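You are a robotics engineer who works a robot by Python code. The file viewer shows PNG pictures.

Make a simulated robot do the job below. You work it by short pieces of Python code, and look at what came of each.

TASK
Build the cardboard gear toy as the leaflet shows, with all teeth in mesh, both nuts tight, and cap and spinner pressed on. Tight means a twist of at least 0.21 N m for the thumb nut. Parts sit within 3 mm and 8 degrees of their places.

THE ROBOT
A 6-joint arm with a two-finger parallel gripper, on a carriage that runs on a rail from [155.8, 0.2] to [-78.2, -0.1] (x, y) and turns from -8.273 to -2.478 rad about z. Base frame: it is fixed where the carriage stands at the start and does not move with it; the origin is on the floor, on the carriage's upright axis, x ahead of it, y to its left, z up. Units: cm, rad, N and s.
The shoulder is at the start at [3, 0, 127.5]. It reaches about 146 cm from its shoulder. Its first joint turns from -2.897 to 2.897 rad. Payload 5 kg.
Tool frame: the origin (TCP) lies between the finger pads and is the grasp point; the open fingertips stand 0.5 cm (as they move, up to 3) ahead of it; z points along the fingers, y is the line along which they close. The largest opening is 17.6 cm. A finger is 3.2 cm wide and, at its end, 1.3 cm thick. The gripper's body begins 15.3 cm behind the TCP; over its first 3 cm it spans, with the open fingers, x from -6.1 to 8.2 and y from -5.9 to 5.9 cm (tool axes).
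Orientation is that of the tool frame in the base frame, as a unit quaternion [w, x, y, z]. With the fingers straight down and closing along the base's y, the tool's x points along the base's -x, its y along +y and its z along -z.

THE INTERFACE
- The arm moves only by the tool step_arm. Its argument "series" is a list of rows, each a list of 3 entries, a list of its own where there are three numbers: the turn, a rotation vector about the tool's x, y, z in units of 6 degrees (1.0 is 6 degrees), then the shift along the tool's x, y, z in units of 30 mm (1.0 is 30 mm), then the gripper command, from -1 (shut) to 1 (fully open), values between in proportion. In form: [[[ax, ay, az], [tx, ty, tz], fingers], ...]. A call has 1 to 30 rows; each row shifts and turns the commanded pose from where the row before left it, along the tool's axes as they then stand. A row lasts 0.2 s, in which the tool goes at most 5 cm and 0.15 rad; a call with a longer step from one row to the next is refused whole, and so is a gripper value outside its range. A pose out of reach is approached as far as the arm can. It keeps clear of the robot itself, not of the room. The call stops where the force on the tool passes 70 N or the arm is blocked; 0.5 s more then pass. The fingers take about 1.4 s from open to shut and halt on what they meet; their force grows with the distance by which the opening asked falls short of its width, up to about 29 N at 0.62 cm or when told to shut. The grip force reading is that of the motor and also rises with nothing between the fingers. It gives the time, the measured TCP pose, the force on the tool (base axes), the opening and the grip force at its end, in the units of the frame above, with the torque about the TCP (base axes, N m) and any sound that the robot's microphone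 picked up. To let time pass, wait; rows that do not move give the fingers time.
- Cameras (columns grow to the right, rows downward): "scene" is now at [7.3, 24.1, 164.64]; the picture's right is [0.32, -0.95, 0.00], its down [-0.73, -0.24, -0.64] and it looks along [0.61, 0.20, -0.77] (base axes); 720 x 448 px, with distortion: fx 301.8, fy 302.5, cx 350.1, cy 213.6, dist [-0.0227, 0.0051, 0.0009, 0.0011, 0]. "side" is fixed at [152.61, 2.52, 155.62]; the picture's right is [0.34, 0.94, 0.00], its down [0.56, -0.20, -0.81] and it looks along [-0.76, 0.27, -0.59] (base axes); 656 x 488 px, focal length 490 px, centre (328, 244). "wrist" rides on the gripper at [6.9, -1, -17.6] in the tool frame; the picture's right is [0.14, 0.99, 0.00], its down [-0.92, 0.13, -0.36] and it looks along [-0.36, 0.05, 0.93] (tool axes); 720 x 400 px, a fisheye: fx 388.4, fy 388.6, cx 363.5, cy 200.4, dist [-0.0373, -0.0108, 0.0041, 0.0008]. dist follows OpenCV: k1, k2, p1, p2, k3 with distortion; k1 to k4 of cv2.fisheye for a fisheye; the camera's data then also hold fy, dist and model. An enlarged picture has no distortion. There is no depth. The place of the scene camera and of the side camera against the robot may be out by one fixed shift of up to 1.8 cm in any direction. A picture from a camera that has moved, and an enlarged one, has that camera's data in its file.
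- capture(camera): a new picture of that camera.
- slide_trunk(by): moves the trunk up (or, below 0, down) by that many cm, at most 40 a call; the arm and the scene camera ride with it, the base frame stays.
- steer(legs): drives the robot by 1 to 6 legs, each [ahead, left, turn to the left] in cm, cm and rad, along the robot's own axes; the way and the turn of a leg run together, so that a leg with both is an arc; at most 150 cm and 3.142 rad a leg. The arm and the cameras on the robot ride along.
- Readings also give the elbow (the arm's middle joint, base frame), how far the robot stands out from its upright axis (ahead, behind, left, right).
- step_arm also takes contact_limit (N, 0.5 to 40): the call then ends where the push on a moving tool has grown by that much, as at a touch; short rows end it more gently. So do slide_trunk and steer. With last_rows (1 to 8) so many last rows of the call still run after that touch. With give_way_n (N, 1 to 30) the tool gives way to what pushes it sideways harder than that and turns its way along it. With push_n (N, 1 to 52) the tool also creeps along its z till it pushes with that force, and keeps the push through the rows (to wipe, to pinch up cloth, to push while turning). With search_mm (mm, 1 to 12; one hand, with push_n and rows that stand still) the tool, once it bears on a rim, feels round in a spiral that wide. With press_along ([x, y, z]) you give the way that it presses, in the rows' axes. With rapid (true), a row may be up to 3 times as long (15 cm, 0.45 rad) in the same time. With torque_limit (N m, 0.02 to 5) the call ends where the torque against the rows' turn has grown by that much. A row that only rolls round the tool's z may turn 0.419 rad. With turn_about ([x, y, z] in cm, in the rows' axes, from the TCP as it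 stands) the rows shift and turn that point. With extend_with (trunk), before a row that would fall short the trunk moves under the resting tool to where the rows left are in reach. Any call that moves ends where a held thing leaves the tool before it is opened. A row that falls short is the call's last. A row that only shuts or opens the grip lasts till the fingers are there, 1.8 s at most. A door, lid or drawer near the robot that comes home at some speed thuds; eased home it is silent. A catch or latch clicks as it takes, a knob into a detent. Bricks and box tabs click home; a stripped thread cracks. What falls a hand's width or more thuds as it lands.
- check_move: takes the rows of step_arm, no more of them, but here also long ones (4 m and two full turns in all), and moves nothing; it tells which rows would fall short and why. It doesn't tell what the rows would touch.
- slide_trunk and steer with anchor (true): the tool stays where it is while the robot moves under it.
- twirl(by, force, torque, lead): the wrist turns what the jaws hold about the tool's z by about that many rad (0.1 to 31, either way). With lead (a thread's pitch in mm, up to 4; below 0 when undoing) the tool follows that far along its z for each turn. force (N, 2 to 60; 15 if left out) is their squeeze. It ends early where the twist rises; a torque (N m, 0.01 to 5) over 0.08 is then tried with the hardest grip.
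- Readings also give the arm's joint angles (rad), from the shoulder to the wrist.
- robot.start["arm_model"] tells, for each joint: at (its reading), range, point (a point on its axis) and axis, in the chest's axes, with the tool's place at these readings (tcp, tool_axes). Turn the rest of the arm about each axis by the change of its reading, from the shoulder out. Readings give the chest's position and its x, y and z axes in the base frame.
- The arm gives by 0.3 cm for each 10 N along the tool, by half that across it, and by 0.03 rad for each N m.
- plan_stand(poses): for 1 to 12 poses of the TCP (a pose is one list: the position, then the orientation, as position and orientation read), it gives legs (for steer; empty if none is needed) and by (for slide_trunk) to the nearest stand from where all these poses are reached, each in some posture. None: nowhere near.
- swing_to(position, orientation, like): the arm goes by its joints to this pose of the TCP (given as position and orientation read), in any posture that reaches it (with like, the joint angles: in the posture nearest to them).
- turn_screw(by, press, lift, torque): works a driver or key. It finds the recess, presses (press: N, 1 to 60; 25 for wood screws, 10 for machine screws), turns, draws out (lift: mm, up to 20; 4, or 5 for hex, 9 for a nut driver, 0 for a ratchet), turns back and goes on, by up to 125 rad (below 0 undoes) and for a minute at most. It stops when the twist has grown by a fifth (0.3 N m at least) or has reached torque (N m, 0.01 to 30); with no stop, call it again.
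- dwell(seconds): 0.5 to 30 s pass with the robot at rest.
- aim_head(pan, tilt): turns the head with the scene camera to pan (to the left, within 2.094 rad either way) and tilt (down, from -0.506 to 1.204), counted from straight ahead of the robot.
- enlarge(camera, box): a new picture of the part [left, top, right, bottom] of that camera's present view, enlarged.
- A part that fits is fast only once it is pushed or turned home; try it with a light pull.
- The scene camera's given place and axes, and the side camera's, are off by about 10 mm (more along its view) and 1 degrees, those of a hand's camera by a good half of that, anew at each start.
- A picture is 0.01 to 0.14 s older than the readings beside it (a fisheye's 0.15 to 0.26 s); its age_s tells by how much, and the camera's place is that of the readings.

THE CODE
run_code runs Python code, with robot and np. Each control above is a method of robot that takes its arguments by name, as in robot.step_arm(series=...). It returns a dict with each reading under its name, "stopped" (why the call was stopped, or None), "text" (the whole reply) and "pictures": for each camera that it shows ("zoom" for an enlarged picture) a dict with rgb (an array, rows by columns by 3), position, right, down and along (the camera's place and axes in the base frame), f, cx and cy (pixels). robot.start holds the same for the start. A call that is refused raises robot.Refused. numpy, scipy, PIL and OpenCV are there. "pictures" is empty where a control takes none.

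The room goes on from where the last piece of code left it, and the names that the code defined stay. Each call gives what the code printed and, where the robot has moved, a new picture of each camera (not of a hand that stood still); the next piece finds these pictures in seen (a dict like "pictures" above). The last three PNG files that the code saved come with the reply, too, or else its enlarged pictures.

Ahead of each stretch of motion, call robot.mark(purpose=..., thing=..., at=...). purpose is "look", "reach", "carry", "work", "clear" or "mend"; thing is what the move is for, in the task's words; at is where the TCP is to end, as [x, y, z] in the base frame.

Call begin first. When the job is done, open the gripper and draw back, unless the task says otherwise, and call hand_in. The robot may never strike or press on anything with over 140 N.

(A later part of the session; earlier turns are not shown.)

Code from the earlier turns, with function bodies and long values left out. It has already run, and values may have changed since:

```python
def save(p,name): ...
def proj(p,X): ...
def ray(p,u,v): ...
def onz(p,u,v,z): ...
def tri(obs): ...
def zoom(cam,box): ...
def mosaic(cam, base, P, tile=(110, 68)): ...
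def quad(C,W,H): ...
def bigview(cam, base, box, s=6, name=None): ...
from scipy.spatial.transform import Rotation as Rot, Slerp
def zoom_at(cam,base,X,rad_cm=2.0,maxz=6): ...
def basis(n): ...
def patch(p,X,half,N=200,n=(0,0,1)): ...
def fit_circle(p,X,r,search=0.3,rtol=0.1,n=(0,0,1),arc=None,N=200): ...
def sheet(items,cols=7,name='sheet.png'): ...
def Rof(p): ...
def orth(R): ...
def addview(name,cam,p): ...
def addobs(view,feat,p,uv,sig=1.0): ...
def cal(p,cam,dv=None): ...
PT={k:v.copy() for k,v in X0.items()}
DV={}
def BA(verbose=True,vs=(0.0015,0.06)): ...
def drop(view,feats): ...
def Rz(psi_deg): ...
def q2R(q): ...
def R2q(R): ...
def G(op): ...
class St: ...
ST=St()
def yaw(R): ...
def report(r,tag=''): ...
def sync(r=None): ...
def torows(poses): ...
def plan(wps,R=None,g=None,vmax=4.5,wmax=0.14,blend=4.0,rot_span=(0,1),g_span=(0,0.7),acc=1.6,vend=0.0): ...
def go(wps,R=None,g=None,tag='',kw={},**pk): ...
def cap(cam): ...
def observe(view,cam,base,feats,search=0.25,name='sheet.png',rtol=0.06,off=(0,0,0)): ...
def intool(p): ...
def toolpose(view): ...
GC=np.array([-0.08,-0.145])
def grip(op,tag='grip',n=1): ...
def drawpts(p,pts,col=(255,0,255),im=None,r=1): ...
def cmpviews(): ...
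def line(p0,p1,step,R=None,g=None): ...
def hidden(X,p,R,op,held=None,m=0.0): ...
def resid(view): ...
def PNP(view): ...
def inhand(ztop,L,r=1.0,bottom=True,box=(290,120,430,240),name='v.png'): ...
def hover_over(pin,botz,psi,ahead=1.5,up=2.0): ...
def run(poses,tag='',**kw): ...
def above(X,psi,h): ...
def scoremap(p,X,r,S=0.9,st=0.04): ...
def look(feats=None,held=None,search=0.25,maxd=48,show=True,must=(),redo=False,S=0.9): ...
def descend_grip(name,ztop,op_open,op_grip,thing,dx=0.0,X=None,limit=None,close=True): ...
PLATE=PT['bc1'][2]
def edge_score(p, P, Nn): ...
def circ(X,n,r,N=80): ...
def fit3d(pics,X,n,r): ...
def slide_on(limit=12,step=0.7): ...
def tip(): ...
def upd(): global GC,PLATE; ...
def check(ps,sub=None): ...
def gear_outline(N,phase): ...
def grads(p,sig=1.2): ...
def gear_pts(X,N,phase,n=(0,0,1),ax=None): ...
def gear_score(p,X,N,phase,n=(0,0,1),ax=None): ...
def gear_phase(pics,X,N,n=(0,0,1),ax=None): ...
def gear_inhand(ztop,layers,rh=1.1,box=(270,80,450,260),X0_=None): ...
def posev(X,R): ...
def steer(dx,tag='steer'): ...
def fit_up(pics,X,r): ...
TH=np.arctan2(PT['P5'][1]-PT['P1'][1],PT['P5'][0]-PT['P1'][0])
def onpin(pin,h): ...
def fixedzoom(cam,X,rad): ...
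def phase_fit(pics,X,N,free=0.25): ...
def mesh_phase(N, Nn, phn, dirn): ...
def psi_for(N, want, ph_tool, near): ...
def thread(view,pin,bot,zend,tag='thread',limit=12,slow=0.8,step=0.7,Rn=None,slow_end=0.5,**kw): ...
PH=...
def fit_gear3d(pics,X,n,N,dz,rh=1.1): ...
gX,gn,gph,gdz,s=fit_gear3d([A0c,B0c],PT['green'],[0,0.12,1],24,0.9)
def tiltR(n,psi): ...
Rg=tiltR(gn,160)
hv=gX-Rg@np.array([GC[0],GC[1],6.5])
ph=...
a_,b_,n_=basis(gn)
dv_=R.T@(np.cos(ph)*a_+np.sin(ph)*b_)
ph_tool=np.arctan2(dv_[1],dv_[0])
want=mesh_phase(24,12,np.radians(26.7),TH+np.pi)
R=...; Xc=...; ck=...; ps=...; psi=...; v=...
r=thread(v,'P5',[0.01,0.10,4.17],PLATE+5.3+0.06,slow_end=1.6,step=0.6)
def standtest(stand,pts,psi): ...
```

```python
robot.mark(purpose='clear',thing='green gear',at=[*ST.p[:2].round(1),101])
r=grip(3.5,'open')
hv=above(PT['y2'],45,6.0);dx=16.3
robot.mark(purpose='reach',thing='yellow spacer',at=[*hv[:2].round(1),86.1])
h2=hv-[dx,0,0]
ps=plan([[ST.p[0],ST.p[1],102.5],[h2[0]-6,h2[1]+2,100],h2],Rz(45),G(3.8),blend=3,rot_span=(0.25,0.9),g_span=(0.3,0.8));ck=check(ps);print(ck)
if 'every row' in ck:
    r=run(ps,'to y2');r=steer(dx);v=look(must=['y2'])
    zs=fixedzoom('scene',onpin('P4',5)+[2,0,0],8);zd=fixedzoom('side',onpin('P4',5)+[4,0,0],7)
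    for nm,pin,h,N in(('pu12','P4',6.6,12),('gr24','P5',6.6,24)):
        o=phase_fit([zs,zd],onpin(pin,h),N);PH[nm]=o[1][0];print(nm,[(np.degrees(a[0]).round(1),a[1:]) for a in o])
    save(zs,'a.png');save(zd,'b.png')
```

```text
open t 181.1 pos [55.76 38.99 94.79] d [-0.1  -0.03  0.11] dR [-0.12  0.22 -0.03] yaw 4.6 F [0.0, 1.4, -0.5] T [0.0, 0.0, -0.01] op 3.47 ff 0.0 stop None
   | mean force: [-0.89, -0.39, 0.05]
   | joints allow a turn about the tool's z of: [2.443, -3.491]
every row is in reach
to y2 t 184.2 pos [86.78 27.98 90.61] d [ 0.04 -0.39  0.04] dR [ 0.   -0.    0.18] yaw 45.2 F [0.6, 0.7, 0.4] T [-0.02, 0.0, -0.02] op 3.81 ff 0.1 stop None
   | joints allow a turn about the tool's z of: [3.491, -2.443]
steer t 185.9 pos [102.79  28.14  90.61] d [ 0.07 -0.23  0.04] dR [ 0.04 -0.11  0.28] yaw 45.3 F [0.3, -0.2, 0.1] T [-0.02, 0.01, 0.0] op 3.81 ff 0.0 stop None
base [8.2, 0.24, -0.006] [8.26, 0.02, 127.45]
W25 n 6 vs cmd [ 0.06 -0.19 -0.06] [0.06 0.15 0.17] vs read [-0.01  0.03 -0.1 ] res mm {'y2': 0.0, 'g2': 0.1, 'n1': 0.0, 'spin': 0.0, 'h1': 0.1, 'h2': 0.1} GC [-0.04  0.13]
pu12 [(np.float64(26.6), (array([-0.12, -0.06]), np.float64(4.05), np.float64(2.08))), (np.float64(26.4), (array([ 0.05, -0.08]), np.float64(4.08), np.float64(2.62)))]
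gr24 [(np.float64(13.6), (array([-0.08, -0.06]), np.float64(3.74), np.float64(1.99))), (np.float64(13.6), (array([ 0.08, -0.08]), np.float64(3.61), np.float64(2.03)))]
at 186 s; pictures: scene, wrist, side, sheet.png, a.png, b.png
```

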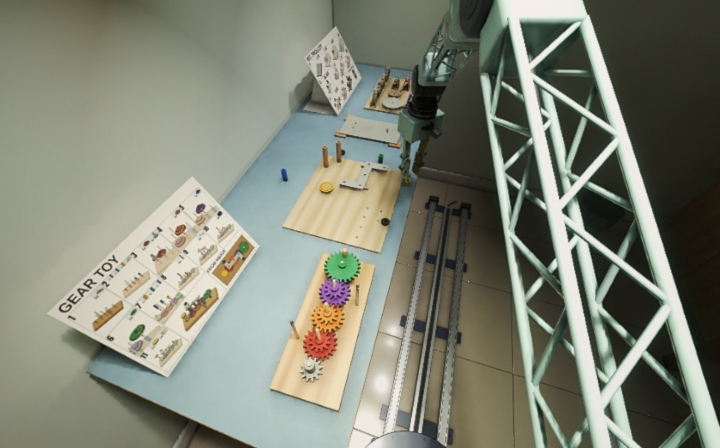

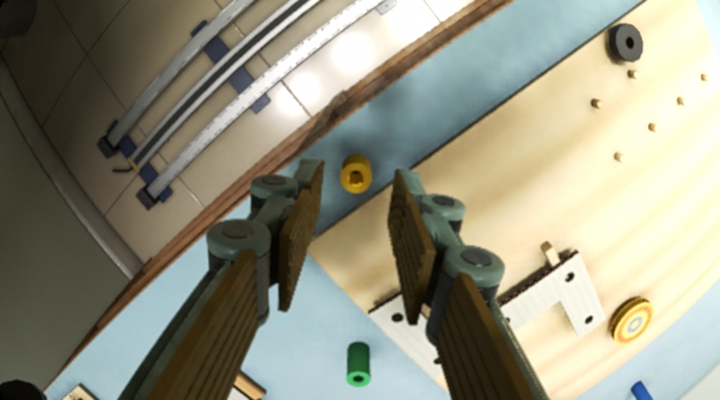

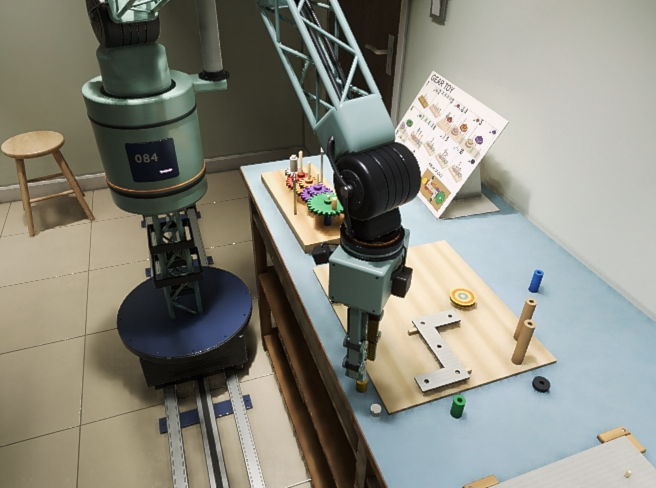

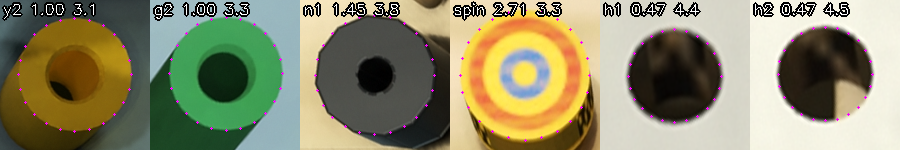

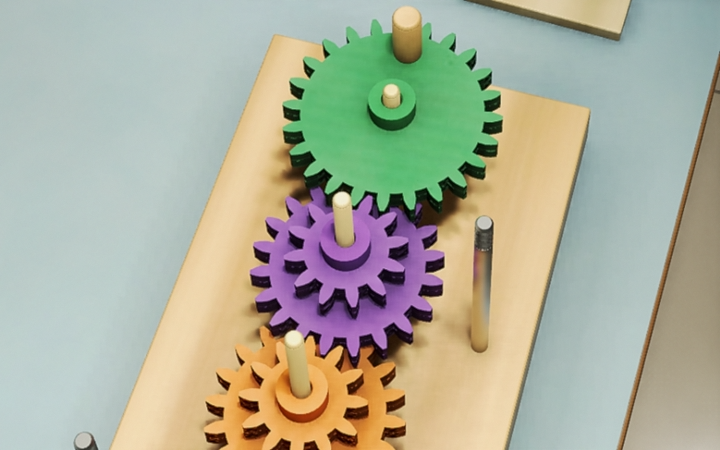

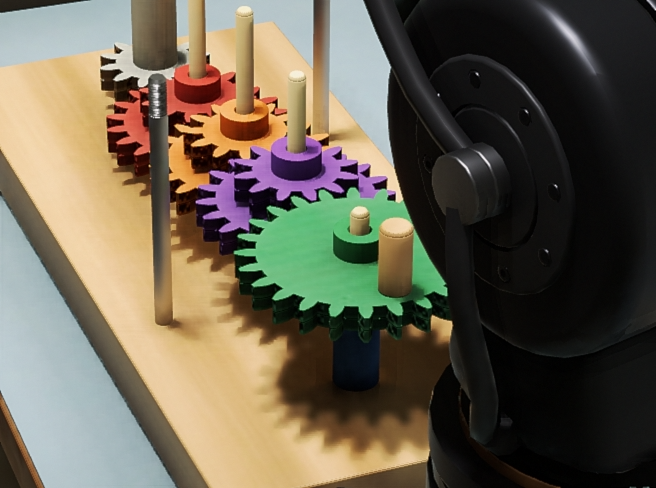

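```python
r=descend_grip('y2',1.4,3.4,1.6,'yellow spacer',limit=3)
if not r['stopped']:
    hov=hover_over('P4',3.9,45,ahead=1.2,up=1.6)
    robot.mark(purpose='carry',thing='yellow spacer',at=[*PT['P4'][:2].round(1),96.6])
    ps=plan([[ST.p[0],ST.p[1],103.5],[hov[0]+0.5,hov[1]+0.3,105],hov],Rz(45),blend=6);ck=check(ps);print(ck,hov)
    if 'every row' in ck:
        r=run(ps,'carry');v=look(held=(1.0,1.4,3.9));Xc,Xb=inhand(1.4,2.5)
        p,R=toolpose(v);print(R.T@(PT['P4']-p))
```

```text
descend [ 0.25  0.19 -4.54]
down t 188.7 pos [103.03  28.27  86.12] d [ 0.05 -0.29  0.09] dR [ 0.   -0.    0.28] yaw 45.3 F [0.4, -0.1, 0.3] T [0.0, 0.02, 0.03] op 3.45 ff 0.0 stop None
   | joints allow a turn about the tool's z of: [3.491, -2.443]
grip t 189.4 pos [103.04  28.27  86.12] d [ 0.06 -0.29  0.09] dR [ 0.   -0.    0.28] yaw 45.3 F [0.3, 0.3, -0.3] T [0.03, 0.0, 0.03] op 1.98 ff 13.1 stop None
   | mean force: [-0.17, 0.03, 0.32]
   | joints allow a turn about the tool's z of: [3.491, -2.443]
every row is in reach [ 49.43463706  39.41123152 101.53475552]
carry t 193.7 pos [ 49.41  38.88 101.86] d [-0.02 -0.53  0.33] dR [0.02 0.26 0.28] yaw 45.3 F [1.1, 0.2, 0.2] T [0.05, -0.02, 0.04] op 1.98 ff 12.9 stop None
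   | joints allow a turn about the tool's z of: [2.967, -2.967]
W26 n 5 vs cmd [ 0.04 -0.6   0.22] [0.08 0.15 0.23] vs read [ 0.07 -0.07 -0.1 ] res mm {'P2': 0.3, 'P3': 0.3, 'P4': 0.3, 'B1': 0.0, 'B2': 0.0} GC [-0.04  0.13]
top [-0.149  0.116  1.4  ] 0.997 2.8
bottom [-0.182  0.113  3.9  ] 3.3
[0.76283933 0.58211596 5.71798974]
at 194 s; pictures: scene, wrist, side, sheet.png, v.png
```

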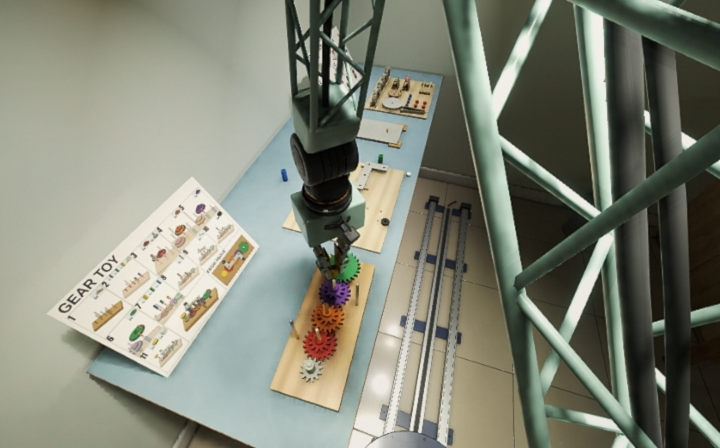

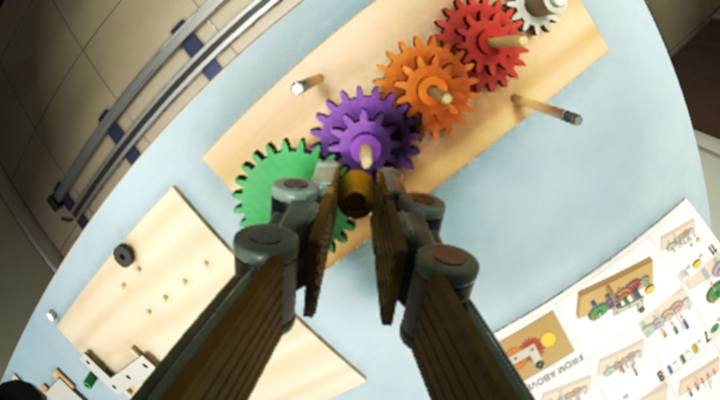

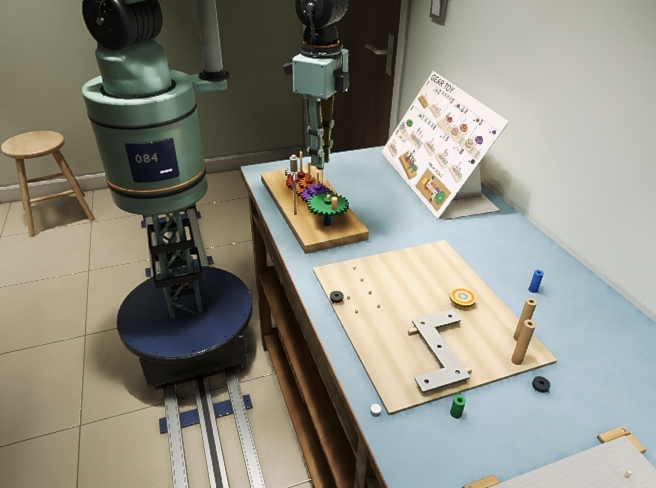

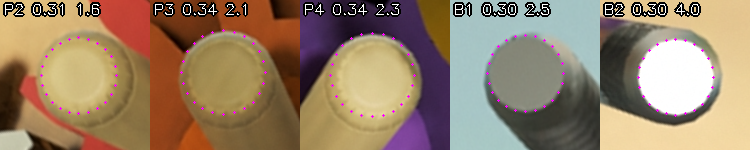

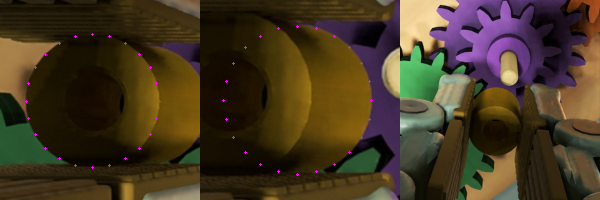

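```python
ST.p=ST.p+[0.03,-0.55,0.15];ST.R=Rz(45.27)
robot.mark(purpose='carry',thing='yellow spacer',at=[*PT['P4'][:2].round(1),96.6])
r=thread(v,'P4',[-0.15,0.115,3.9],PLATE+7.6+0.08)
if not r['stopped']:
    robot.mark(purpose='clear',thing='yellow spacer',at=[*ST.p[:2].round(1),102])
    r=grip(3.4,'open')
    hv=above(PT['g2'],35,6.0)
    robot.mark(purpose='reach',thing='green spacer',at=[*hv[:2].round(1),86.8])
    ps=plan([[ST.p[0],ST.p[1],103.5],[hv[0]-4,hv[1],100],hv],Rz(35),G(3.8),blend=3,rot_span=(0.2,0.9),g_span=(0.2,0.8));ck=check(ps+[(hv-[0,0,5.3],Rz(35),ST.g)]);print(ck)
    if 'every row' in ck:
        r=run(ps,'to g2');v=look(must=['g2']);p,R=toolpose(v);print(R.T@(PT['g2']-p),ST.r['joint angles'])
```

```text
shift [-0.98 -0.32 -1.82] rows 15 end [48.49 38.54 96.55]
thread t 197.3 pos [48.51 38.55 96.45] d [ 0.02  0.01 -0.1 ] dR [0.   0.   0.01] yaw 45.3 F [0.1, 0.6, -0.2] T [-0.01, -0.01, -0.02] op 1.98 ff 12.9 stop None
   | joints allow a turn about the tool's z of: [2.967, -2.967]
open t 197.9 pos [48.53 38.56 96.43] d [ 0.04  0.02 -0.12] dR [0.   0.   0.01] yaw 45.3 F [-0.5, 0.1, 0.4] T [0.0, -0.03, 0.02] op 3.38 ff 0.1 stop None
   | mean force: [0.0, 0.29, -0.1]
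   | joints allow a turn about the tool's z of: [2.967, -2.967]
every row is in reach
to g2 t 202.2 pos [113.23  41.61  91.95] d [ 0.12 -0.02 -0.04] dR [0.15 0.29 0.02] yaw 35.0 F [0.5, -0.8, -0.8] T [0.04, 0.01, -0.01] op 3.69 ff 0.1 stop None
   | joints allow a turn about the tool's z of: [3.142, -2.793]
W27 n 9 vs cmd [-0.03 -0.15 -0.08] [0.13 0.51 0.01] vs read [-0.15 -0.12 -0.05] res mm {'g2': 0.0, 's1': 0.1, 's2': 0.1, 'spin': 0.1, 'h1': 0.0, 'h2': 0.1, 'h3': 0.0, 'h4': 0.0, 'h5': 0.0} GC [-0.04  0.13]
[-0.17551495  0.17905779  5.90877554] [-0.393, 1.356, 0.0, 0.562, 0.005, 1.227, -0.229]
at 202 s; pictures: scene, wrist, side, sheet.png
```

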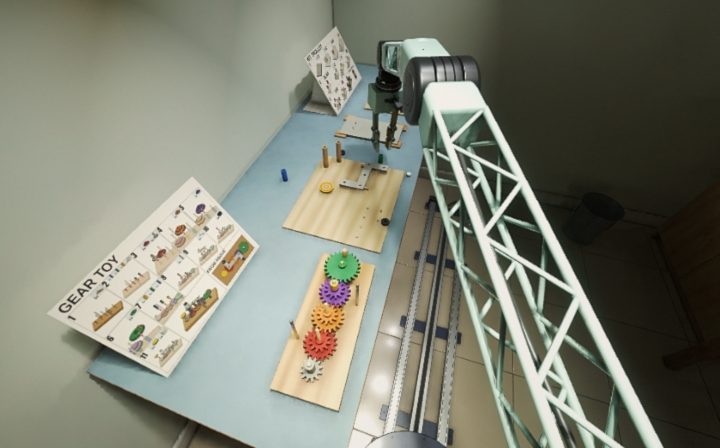

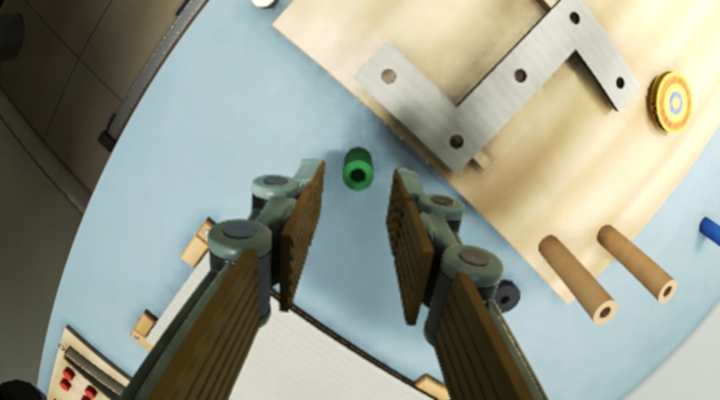

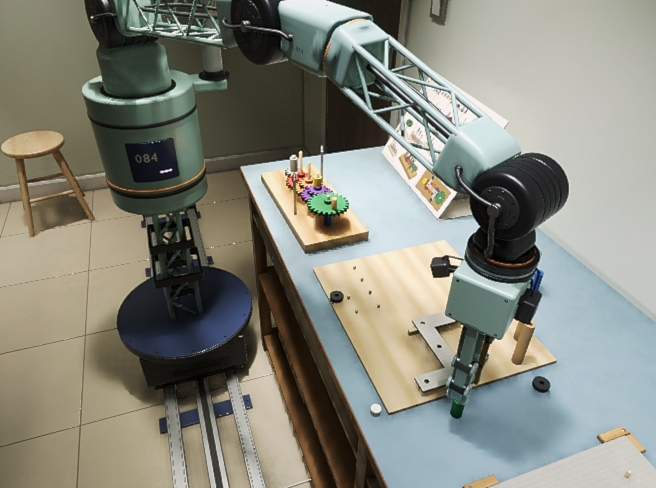

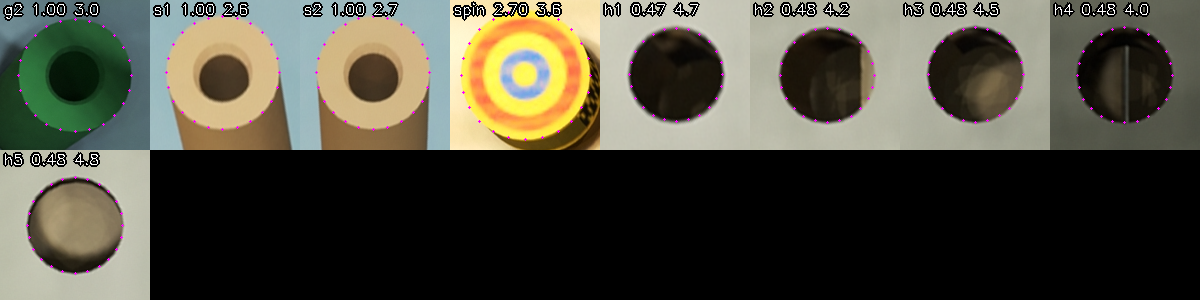

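```python
r=descend_grip('g2',0.9,3.4,1.6,'green spacer')
if not r['stopped']:
    hov=hover_over('P3',4.8,45,ahead=1.2,up=1.6)
    robot.mark(purpose='carry',thing='green spacer',at=[*PT['P3'][:2].round(1),96.1])
    ps=plan([[ST.p[0]-0.3,ST.p[1],101],[70,40.5,104.8],[hov[0]+0.2,hov[1]+0.2,104.8],hov],Rz(45),blend=6,rot_span=(0.2,0.9));ck=check(ps);print(ck,hov)
    if 'every row' in ck:
        r=run(ps,'carry');v=look(held=(1.0,0.9,4.8));Xc,Xb=inhand(0.9,3.9)
        p,R=toolpose(v);print(R.T@(PT['P3']-p))
```

```text
descend [ 0.04  0.13 -5.01]
down t 203.6 pos [113.02  41.63  86.87] d [-0.13 -0.13 -0.11] dR [0.18 0.18 0.02] yaw 35.0 F [-0.4, -0.8, -0.4] T [-0.04, 0.0, 0.0] op 3.39 ff 0.0 stop None
   | joints allow a turn about the tool's z of: [3.142, -2.793]
grip t 204.3 pos [113.02  41.63  86.88] d [-0.13 -0.13 -0.1 ] dR [0.18 0.18 0.02] yaw 35.0 F [-0.5, 0.4, -0.9] T [-0.05, -0.02, 0.02] op 2.01 ff 13.5 stop None
   | mean force: [-0.22, 0.36, 0.19]
   | joints allow a turn about the tool's z of: [3.142, -2.793]
every row is in reach [ 43.02433004  39.13164868 102.44660721]
carry t 209.0 pos [ 42.9   39.33 102.11] d [-0.12  0.2  -0.34] dR [-0.04  0.11 -0.33] yaw 44.7 F [1.4, 0.5, -0.2] T [0.0, -0.04, -0.03] op 2.01 ff 13.5 stop None
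   | joints allow a turn about the tool's z of: [2.967, -3.142]
W28 n 4 vs cmd [-0.1  -0.01 -0.34] [-0.1   0.2  -0.21] vs read [ 0.03 -0.21 -0.  ] res mm {'P2': 0.3, 'P3': 0.2, 'B1': 0.0, 'B2': 0.1} GC [-0.04  0.13]
top [-0.087  0.121  0.9  ] 1.0 2.8
bottom [-0.106  0.108  4.8  ] 2.7
[1.05961028 0.06215131 6.068617  ]
at 209 s; pictures: scene, wrist, side, sheet.png, v.png
```

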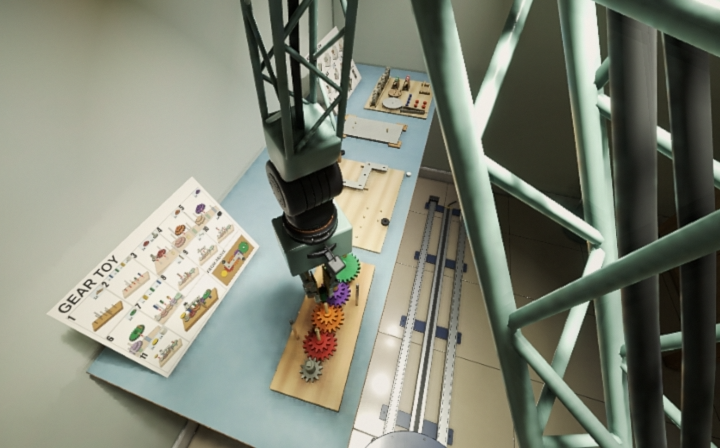

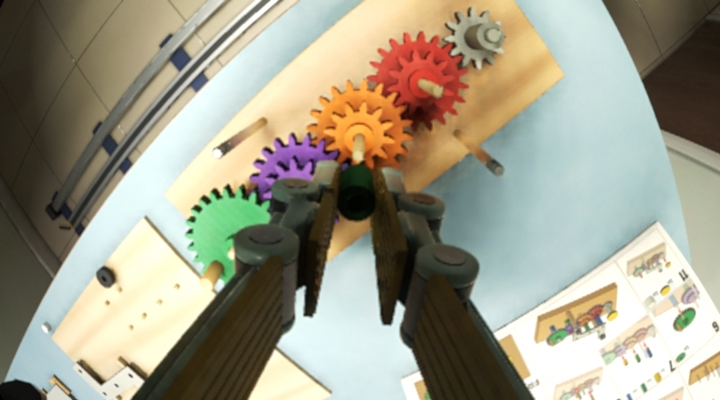

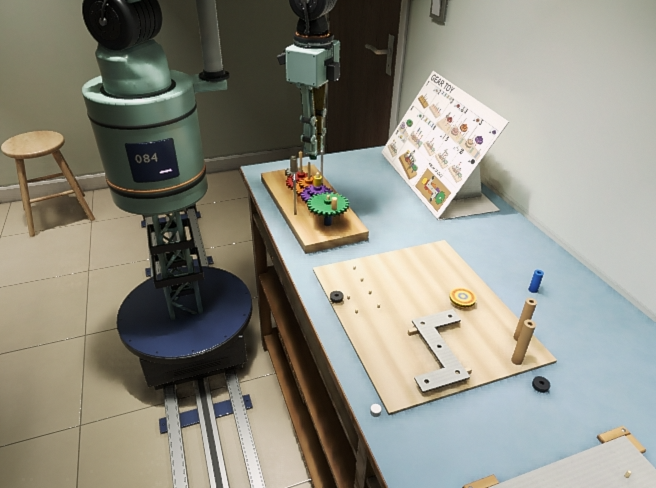

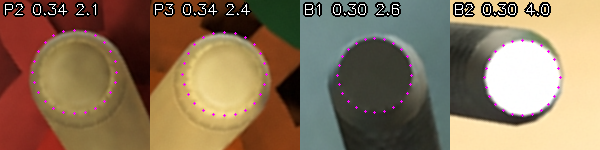

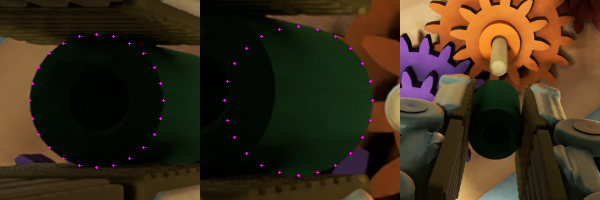

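```python
robot.mark(purpose='carry',thing='green spacer',at=[*PT['P3'][:2].round(1),96.1])
r=thread(v,'P3',[-0.08,0.112,4.8],PLATE+6.2+0.08)
if not r['stopped']:
    robot.mark(purpose='clear',thing='green spacer',at=[*ST.p[:2].round(1),102])
    r=grip(3.4,'open')
    hv=above(PT['b1'],45,6.0)
    robot.mark(purpose='reach',thing='blue spacer',at=[*hv[:2].round(1),88.3])
    ps=plan([[ST.p[0],ST.p[1],103.5],[hv[0]-3,hv[1]-2.5,101],hv],Rz(45),G(3.8),blend=3,g_span=(0.2,0.8));ck=check(ps+[(hv-[0,0,5.3],Rz(45),ST.g)]);print(ck)
    if 'every row' in ck:
        r=run(ps,'to b1');v=look(must=['b1']);p,R=toolpose(v);print(R.T@(PT['b1']-p),ST.r['joint angles'])
```

```text
shift [-0.78 -0.84 -1.26] rows 17 end [42.25 38.29 96.46]
thread t 213.1 pos [42.23 38.37 96.45] d [-0.02  0.08 -0.01] dR [ 0.11  0.04 -0.23] yaw 44.8 F [0.0, -0.5, 0.3] T [0.01, 0.0, 0.02] op 2.01 ff 13.5 stop None
   | joints allow a turn about the tool's z of: [3.142, -3.316]
open t 213.9 pos [42.24 38.37 96.45] d [-0.01  0.08 -0.01] dR [ 0.    0.   -0.23] yaw 44.8 F [1.0, -0.7, 0.2] T [0.0, 0.01, -0.02] op 3.39 ff 0.0 stop None
   | mean force: [-0.46, -0.41, -0.02]
   | joints allow a turn about the tool's z of: [3.142, -3.316]
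every row is in reach
to b1 t 218.4 pos [90.97 74.69 93.35] d [-0.05 -0.36 -0.05] dR [-0.24  0.27 -0.08] yaw 44.9 F [0.1, -0.7, 0.5] T [-0.02, 0.07, -0.02] op 3.68 ff 0.0 stop None
   | joints allow a turn about the tool's z of: [2.967, -2.967]
W29 n 5 vs cmd [-0.1  -0.39  0.01] [-0.18  0.37 -0.11] vs read [-0.05 -0.04  0.05] res mm {'b1': 0.0, 's1': 0.0, 's2': 0.0, 'n2': 0.0, 'h4': 0.0} GC [-0.03  0.13]
[-0.42076237  0.29216861  5.98682106] [-0.761, 1.314, 0.0, 0.627, 0.002, 1.206, -0.031]
at 218 s; pictures: scene, wrist, side, sheet.png
```

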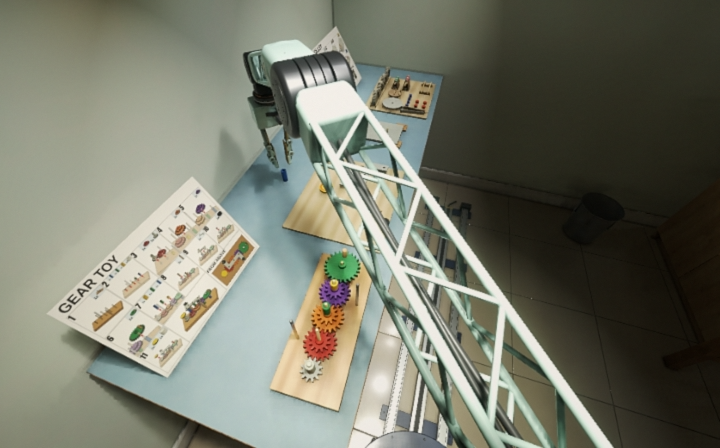

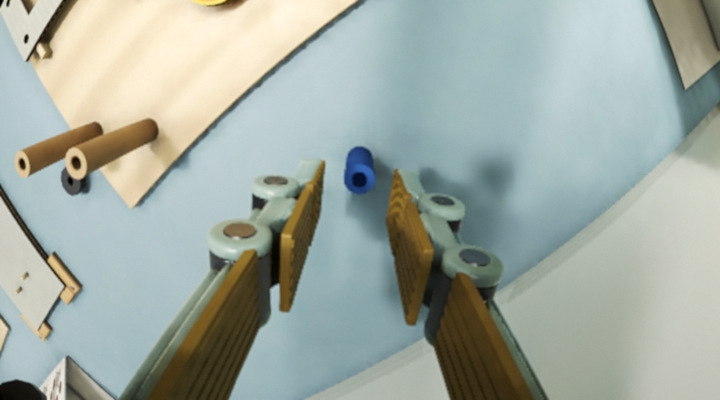

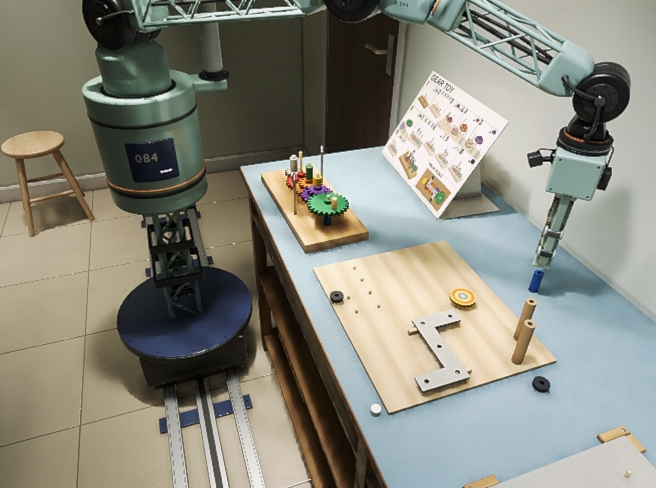

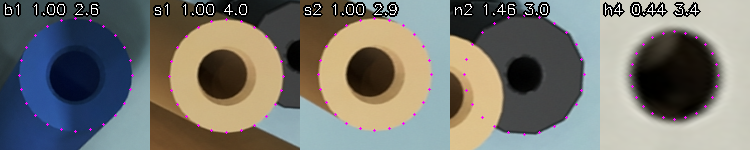

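```python
r=descend_grip('b1',0.5,3.4,1.6,'blue spacer')
if not r['stopped']:
    hov=hover_over('P2',5.8,45,ahead=1.2,up=2.1);dx=-10.0;h2=hov-[dx,0,0]
    robot.mark(purpose='carry',thing='blue spacer',at=[*PT['P2'][:2].round(1),95.7])
    ps=plan([[ST.p[0]-0.3,ST.p[1]-0.3,102],[h2[0]+1,h2[1]+1,107],h2],Rz(45),blend=6);ck=check(ps+[(h2-[1,1,9],Rz(45),ST.g)]);print(ck,hov)
    if 'every row' in ck:
        r=run(ps,'carry');r=steer(dx);v=look(held=(1.0,0.5,5.8));Xc,Xb=inhand(0.5,5.3)
        p,R=toolpose(v);print(R.T@(PT['P2']-p))
```

```text
descend [ 0.13  0.37 -5.49]
down t 219.8 pos [91.18 75.39 87.77] d [ 0.03 -0.03 -0.14] dR [-0.15  0.06 -0.08] yaw 44.9 F [-0.4, 0.7, -0.7] T [-0.04, -0.02, -0.02] op 3.42 ff 0.1 stop None
   | joints allow a turn about the tool's z of: [2.967, -2.967]
grip t 220.6 pos [91.18 75.39 87.79] d [ 0.03 -0.03 -0.12] dR [-0.15  0.06 -0.08] yaw 44.9 F [-1.0, 1.0, -0.2] T [-0.02, 0.0, -0.03] op 2.02 ff 13.6 stop None
   | mean force: [-0.04, 0.18, -0.15]
   | joints allow a turn about the tool's z of: [2.967, -2.967]
every row is in reach [ 36.60424845  38.85224009 103.93822951]
carry t 224.9 pos [ 46.65  38.86 103.72] d [ 0.05  0.01 -0.22] dR [-0.15  0.06 -0.08] yaw 44.9 F [0.3, -0.2, 0.3] T [0.01, -0.01, 0.01] op 2.02 ff 13.3 stop None
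   | joints allow a turn about the tool's z of: [2.967, -2.967]
steer t 226.3 pos [ 36.45  38.84 103.79] d [-0.02 -0.01 -0.15] dR [-0.19  0.17  0.18] yaw 45.2 F [-0.2, 0.0, 0.5] T [-0.05, 0.04, 0.03] op 2.02 ff 13.4 stop None
base [-1.64, 0.2, -0.006] [-1.72, -0.07, 127.36]
W30 n 2 vs cmd [-0.14 -0.08 -0.2 ] [-0.15  0.27  0.13] vs read [-0.11 -0.06 -0.05] res mm {'P2': 0.2, 'B2': 0.0} GC [-0.02  0.13]
top [0.163 0.118 0.5  ] 1.007 3.0
bottom [0.154 0.128 5.8  ] 2.8
[ 0.88497841 -0.01950705  7.71139767]
at 226 s; pictures: scene, wrist, side, sheet.png, v.png
```

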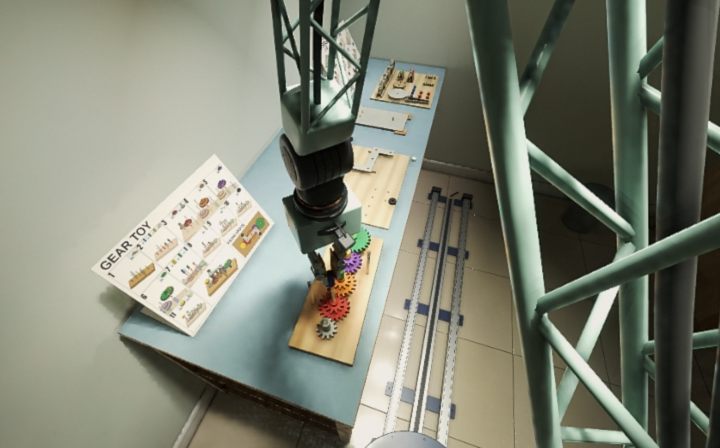

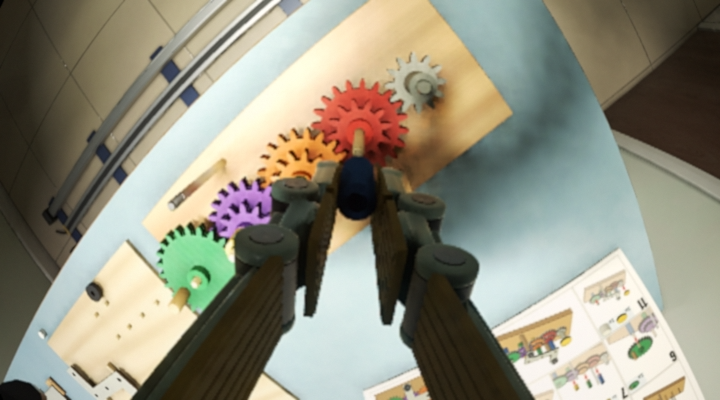

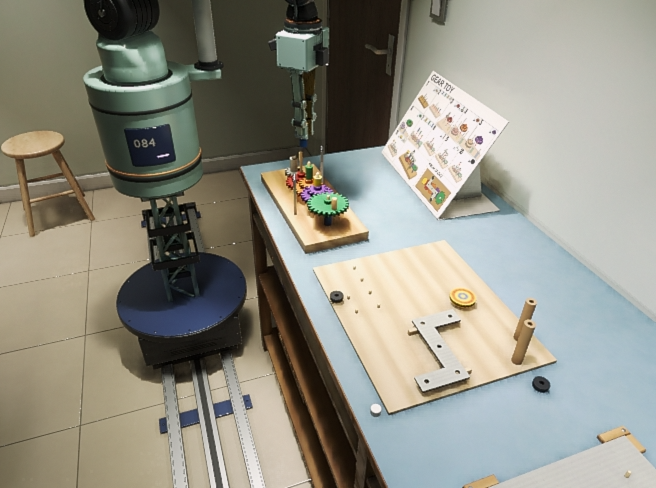

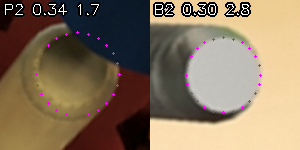

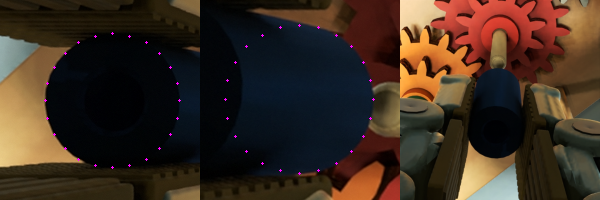

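```python
robot.mark(purpose='carry',thing='blue spacer',at=[*PT['P2'][:2].round(1),95.7])
r=thread(v,'P2',[0.18,0.125,5.72],PLATE+4.8+0.1)
if not r['stopped']:
    robot.mark(purpose='clear',thing='blue spacer',at=[*ST.p[:2].round(1),102])
    r=grip(3.4,'open')
for s in(-4,0,4,8,10,12,14,18):
    print(s,'s1',standtest(s,[[60,45,104],[102.7,62.2,100],[102.7,62.2,92]],45)[:60],'| s2',standtest(s,[[60,45,104],[107.4,58.2,100],[107.4,58.2,92]],45)[:60],'| n2',standtest(s,[[60,45,104],[113.3,59,95],[113.3,59,85]],45)[:60])
    print('   B2',standtest(s,[[70,45,104],[49.7,33.2,109.5],[48.9,32.4,95]],45)[:70],'| B1',standtest(s,[[70,45,104],[36.3,45,109.5],[35.5,44.2,95]],45)[:70])
```

```text
shift [-0.4  -0.61 -1.99] rows 19 end [36.07 38.25 95.87]
thread t 231.0 pos [35.95 38.16 95.72] d [-0.12 -0.09 -0.15] dR [-0.06 -0.15  0.03] yaw 45.0 F [-1.1, 4.0, 2.1] T [0.05, 0.03, 0.0] op 2.02 ff 12.8 stop None
   | joints allow a turn about the tool's z of: [2.967, -3.142]
open t 232.2 pos [35.95 38.17 95.72] d [-0.12 -0.08 -0.15] dR [-0.11 -0.04  0.03] yaw 45.0 F [0.4, -0.9, 0.5] T [0.02, -0.03, 0.02] op 3.4 ff 0.1 stop None
   | mean force: [-0.15, 0.28, -0.25]
   | joints allow a turn about the tool's z of: [2.967, -3.142]
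-4 s1 would fall short: row 2, 3 (row 2: the arm is stretched; sho | s2 would fall short: row 2, 3 (row 2: the arm is stretched; sho | n2 would fall short: row 2, 3 (row 2: the arm is stretched; sho
   B2 ok | B1 would fall short: row 2 (row 2: the arm would meet the robot's body; s
0 s1 would fall short: row 2, 3 (row 2: the arm is stretched; sho | s2 would fall short: row 2, 3 (row 2: the arm is stretched; sho | n2 would fall short: row 2, 3 (row 2: the arm is stretched; sho
   B2 ok | B1 would fall short: row 2 (row 2: the arm would meet the robot's body; s
4 s1 would fall short: row 2, 3 (row 2: the arm is stretched; sho | s2 would fall short: row 2, 3 (row 2: the arm is stretched; sho | n2 would fall short: row 2, 3 (row 2: the arm is stretched; sho
   B2 ok | B1 would fall short: row 2, 3 (row 2: the arm would meet the robot's body
8 s1 ok | s2 would fall short: row 2 (row 2: the arm is stretched; short  | n2 would fall short: row 2, 3 (row 2: the arm is stretched; sho
   B2 would fall short: row 2 (row 2: the arm would meet the robot's body; s | B1 would fall short: row 2, 3 (row 2: the arm would meet the robot's body
10 s1 ok | s2 ok | n2 would fall short: row 2, 3 (row 2: the arm is stretched; sho
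   B2 would fall short: row 2 (row 2: the arm would meet the robot's body; s | B1 would fall short: row 2, 3 (row 2: the arm would meet the robot's body
12 s1 ok | s2 ok | n2 would fall short: row 2, 3 (row 2: the arm is stretched; sho
   B2 would fall short: row 2 (row 2: the arm would meet the robot's body; s | B1 would fall short: row 2, 3 (row 2: the arm would meet the robot's body
14 s1 ok | s2 ok | n2 would fall short: row 2, 3 (row 2: the arm is stretched; sho
   B2 would fall short: row 2 (row 2: the arm would meet the robot's body; s | B1 would fall short: row 2, 3 (row 2: the arm would meet the robot's body
18 s1 ok | s2 ok | n2 ok
   B2 would fall short: row 2, 3 (row 2: the arm would meet the robot's body | B1 would fall short: row 2, 3 (row 2: the arm would meet the robot's body
at 232 s; pictures: scene, wrist, side
```

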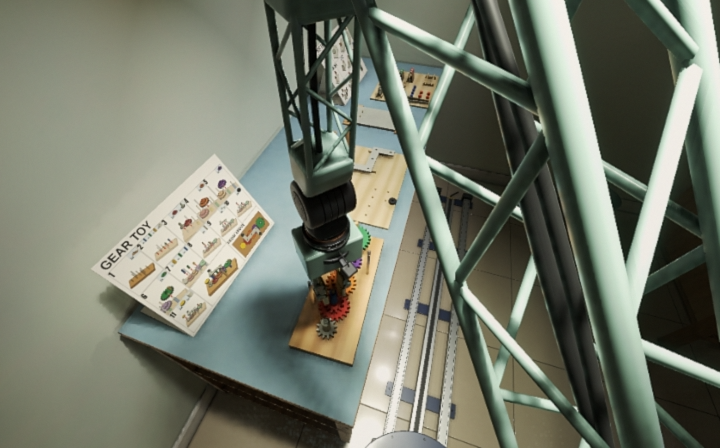

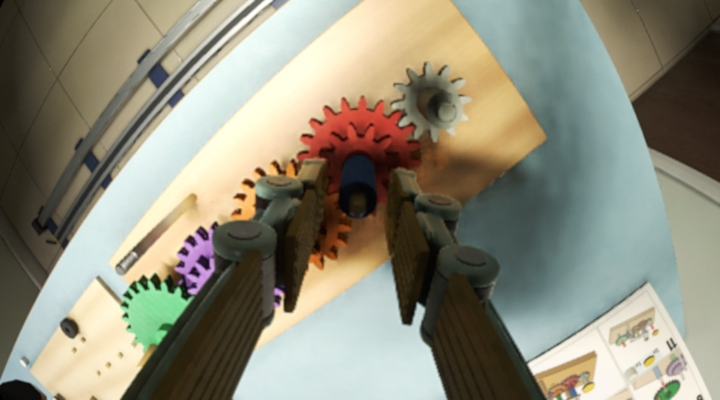

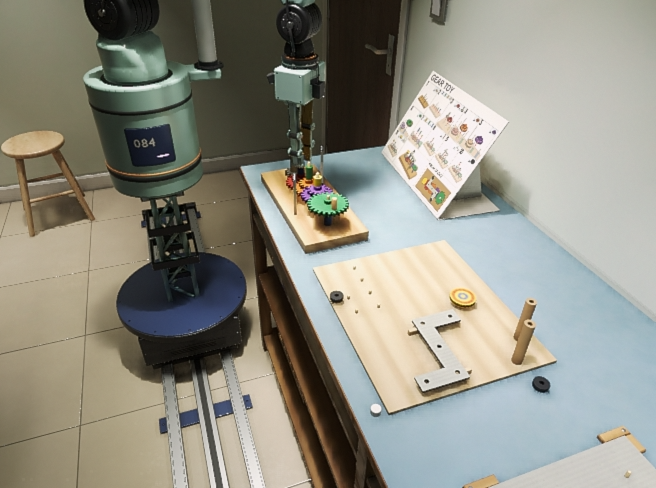

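```python
hv=above(PT['s1'],25,5.5);dx=13.3;h2=hv-[dx,0,0]
robot.mark(purpose='reach',thing='sleeve',at=[*hv[:2].round(1),92.1])
ps=plan([[ST.p[0],ST.p[1],103.5],[h2[0]-3,h2[1]-1.5,103],h2],Rz(25),G(3.8),blend=3,rot_span=(0.2,0.9),g_span=(0.2,0.8));ck=check(ps);print(ck)
if 'every row' in ck:
    r=run(ps,'to s1');r=steer(dx)
    r=robot.steer(legs=[[0,0,0.5]],anchor=True);report(r,'turn');print(r['robot x, y, heading'],r['chest position'],r['joint angles'],r['trunk travel left (down, up)'])
    v=look(must=['s1']);p,R=toolpose(v);print(R.T@(PT['s1']-p))
    for nm,pts in(('B1',[[60,45,108],[36.3,45,109],[35.5,44.2,94]]),('B2',[[70,45,108],[49.7,33.2,109],[48.9,32.4,94]]),('s2',[[107.4,58.2,100],[107.4,58.2,92]]),('P3',[[60,45,104],[42.3,38.3,103],[42.3,38.3,97]])):
        print(nm,robot.check_move(series=torows([(np.array(q,float),Rz(45),ST.g) for q in pts]))['text'])
```

```text
every row is in reach
to s1 t 236.3 pos [89.35 62.12 98.05] d [-0.03  0.12 -0.47] dR [-0.4   0.73  0.18] yaw 25.2 F [1.0, 0.2, -0.4] T [-0.02, 0.02, -0.05] op 3.71 ff 0.1 stop None
   | joints allow a turn about the tool's z of: [2.793, -3.142]
steer t 237.9 pos [103.26  62.06  98.07] d [-0.06  0.06 -0.45] dR [-0.19  0.31  0.29] yaw 25.3 F [-0.9, -0.2, 0.5] T [0.0, 0.0, -0.01] op 3.71 ff 0.2 stop None
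base [11.86, -0.29, -0.001] [12.05, -0.0, 127.59]
turn t 242.5 pos [102.91  62.65  97.95] d [-0.41  0.65 -0.57] dR [-0.1   0.45  0.54] yaw 25.5 F [0.0, 0.1, -0.4] T [0.07, 0.09, -0.02] op 3.71 ff 0.2 stop None
[12.29, 0.24, 0.501] [12.09, 0.01, 127.59] [-0.103, 1.218, 0.0, 0.759, 0.003, 1.171, 0.157] [-24.2, 10.8]
W31 n 5 vs cmd [-0.58  0.58 -0.59] [0.03 0.45 0.52] vs read [-0.16 -0.07 -0.02] res mm {'s1': 0.0, 'cap': 0.1, 'h3': 0.1, 'h4': 0.0, 'h5': 0.0} GC [-0.01  0.14]
[ 0.26500984 -0.42318817  4.90562901]
B1 would fall short: row 3 (row 3: the arm can't take that pose from this posture; short by 1.1 cm and 0.017 rad; another posture of the arm reaches the last pose; with extend_with the robot looks for a place from which the rows are in reach)
B2 every row is in reach
s2 every row is in reach
P3 every row is in reach
at 242 s; pictures: scene, wrist, side, sheet.png
```

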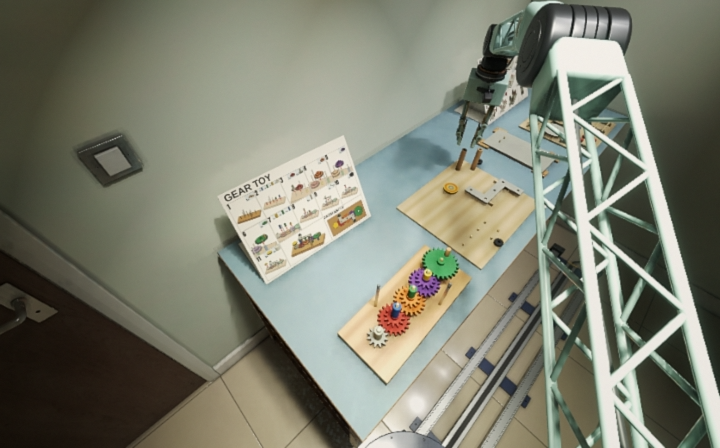

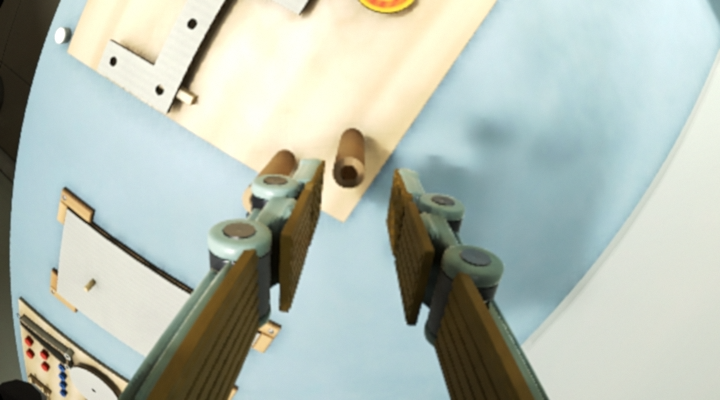

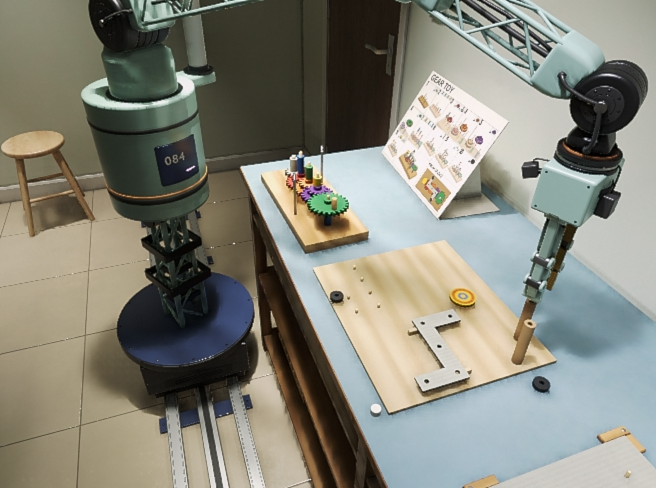

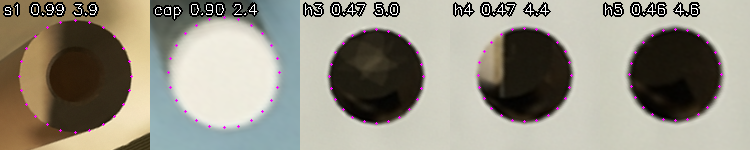

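```python
ST.p=np.array([102.85,62.62,98.05]);ST.R=Rz(25.5)
B1=PT['B1'];print(B1,PT['B2'])
for psi in(45,30,60):
    ps=[(np.array(q,float),Rz(psi),ST.g) for q in [[80,53,108],[60,48,109],[45,46,109],[36.3,45,109]]+[[B1[0],B1[1],z] for z in np.arange(107,93,-1.)]]
    print(psi,robot.check_move(series=torows(ps))['text'])
```

```text
[35.43424433 44.30357649 97.11693933] [48.75984669 32.44565518 97.11707244]
45 would fall short: row 17 (row 17: the arm can't take that pose from this posture; short by 0.4 cm and 0.0 rad; another posture of the arm reaches the last pose; with extend_with the robot looks for a place from which the rows are in reach)
30 would fall short: row 17, 18 (row 17: the arm can't take that pose from this posture; short by 0.4 cm and 0.0 rad; another posture of the arm reaches the last pose; with extend_with the robot looks for a place from which the rows are in reach)
60 would fall short: row 17, 18 (row 17: the arm can't take that pose from this posture; short by 0.4 cm and 0.0 rad; another posture of the arm reaches the last pose; with extend_with the robot looks for a place from which the rows are in reach)
at 242 s; pictures: scene, wrist, side
```

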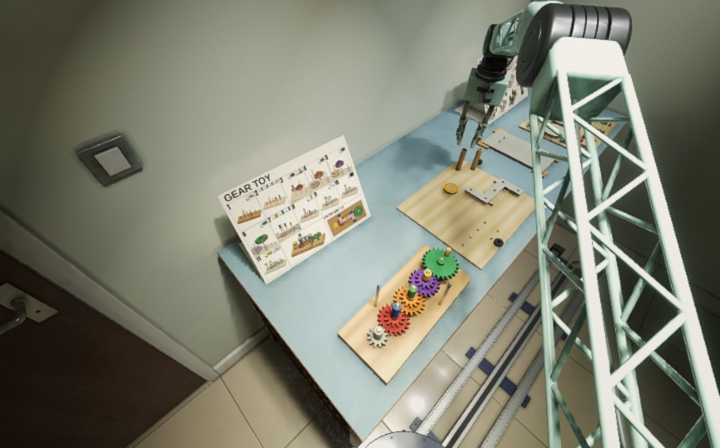

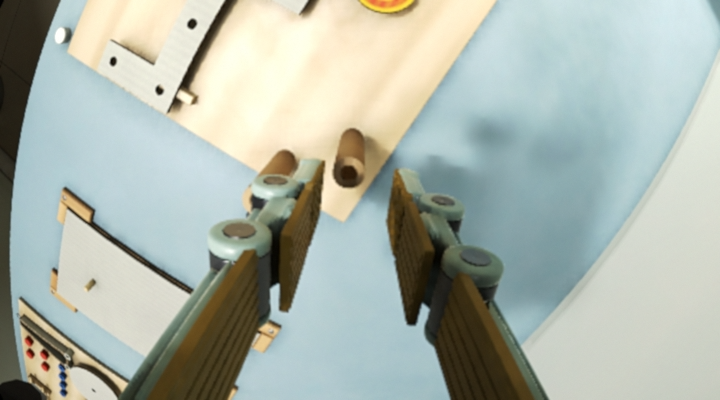

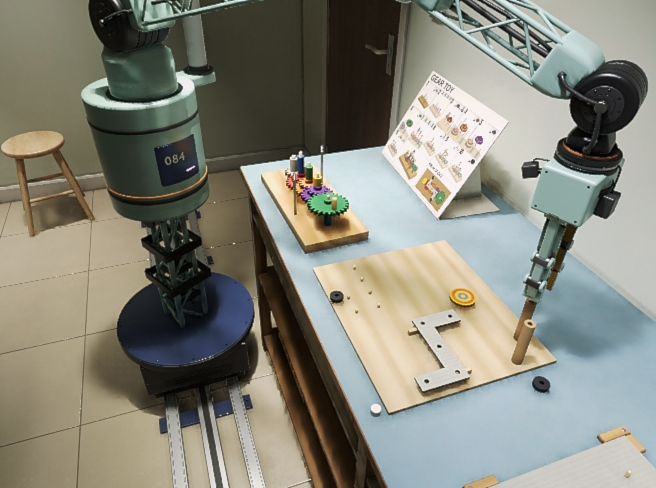

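```python
r=descend_grip('s1',-0.5,3.4,1.55,'sleeve')
if not r['stopped']:
    hov=hover_over('B2',9.6,45,ahead=1.4,up=1.6)
    robot.mark(purpose='carry',thing='sleeve',at=[*PT['B2'][:2].round(1),94.7])
    ps=plan([[ST.p[0]-0.1,ST.p[1],98],[ST.p[0]-12,ST.p[1]-6,108],[hov[0]+0.5,hov[1]+0.3,111.5],hov],Rz(45),blend=6,rot_span=(0.15,0.9));ck=check(ps);print(ck,hov)
    if 'every row' in ck:
        r=run(ps,'carry');v=look(held=(1.0,-0.5,9.6));Xc,Xb=inhand(-0.5,10.1,box=(290,100,430,240))
        p,R=toolpose(v);print(R.T@(PT['B2']-p),R.T@[0,0,-1])
```

```text
descend [-0.05 -0.62 -5.41]
down t 243.8 pos [102.79  61.96  92.72] d [-0.01 -0.04  0.08] dR [-0.21  0.42  0.15] yaw 25.7 F [1.2, 0.8, -0.4] T [0.02, 0.03, -0.02] op 3.41 ff 0.1 stop None
   | joints allow a turn about the tool's z of: [2.793, -3.142]
grip t 244.7 pos [102.78  61.96  92.73] d [-0.02 -0.04  0.09] dR [-0.21  0.42  0.15] yaw 25.7 F [-0.4, -0.1, 0.4] T [0.02, -0.01, -0.01] op 1.99 ff 17.2 stop None
   | mean force: [-0.14, 0.01, 0.28]
   | joints allow a turn about the tool's z of: [2.793, -3.142]
every row is in reach [ 49.84197481  33.33586105 108.31707244]
carry t 248.7 pos [ 50.01  33.35 108.56] d [0.17 0.01 0.24] dR [0.04 0.51 0.18] yaw 45.2 F [0.9, 0.5, -0.7] T [-0.03, 0.05, -0.05] op 1.99 ff 16.3 stop None
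   | joints allow a turn about the tool's z of: [2.967, -2.967]
W32 n 4 vs cmd [ 0.24 -0.15  0.45] [0.02 0.6  0.13] vs read [ 0.08 -0.16  0.21] res mm {'P2': 0.2, 'P3': 0.3, 'B1': 0.1, 'B2': 0.0} GC [-0.01  0.14]
top [ 0.039  0.074 -0.5  ] 0.992 2.3
bottom [-0.091  0.233  9.6  ] 2.2
[ 1.38536493  0.32960146 11.66633341] [-0.00714894 -0.00763285  0.99994531]
at 249 s; pictures: scene, wrist, side, sheet.png, v.png
```

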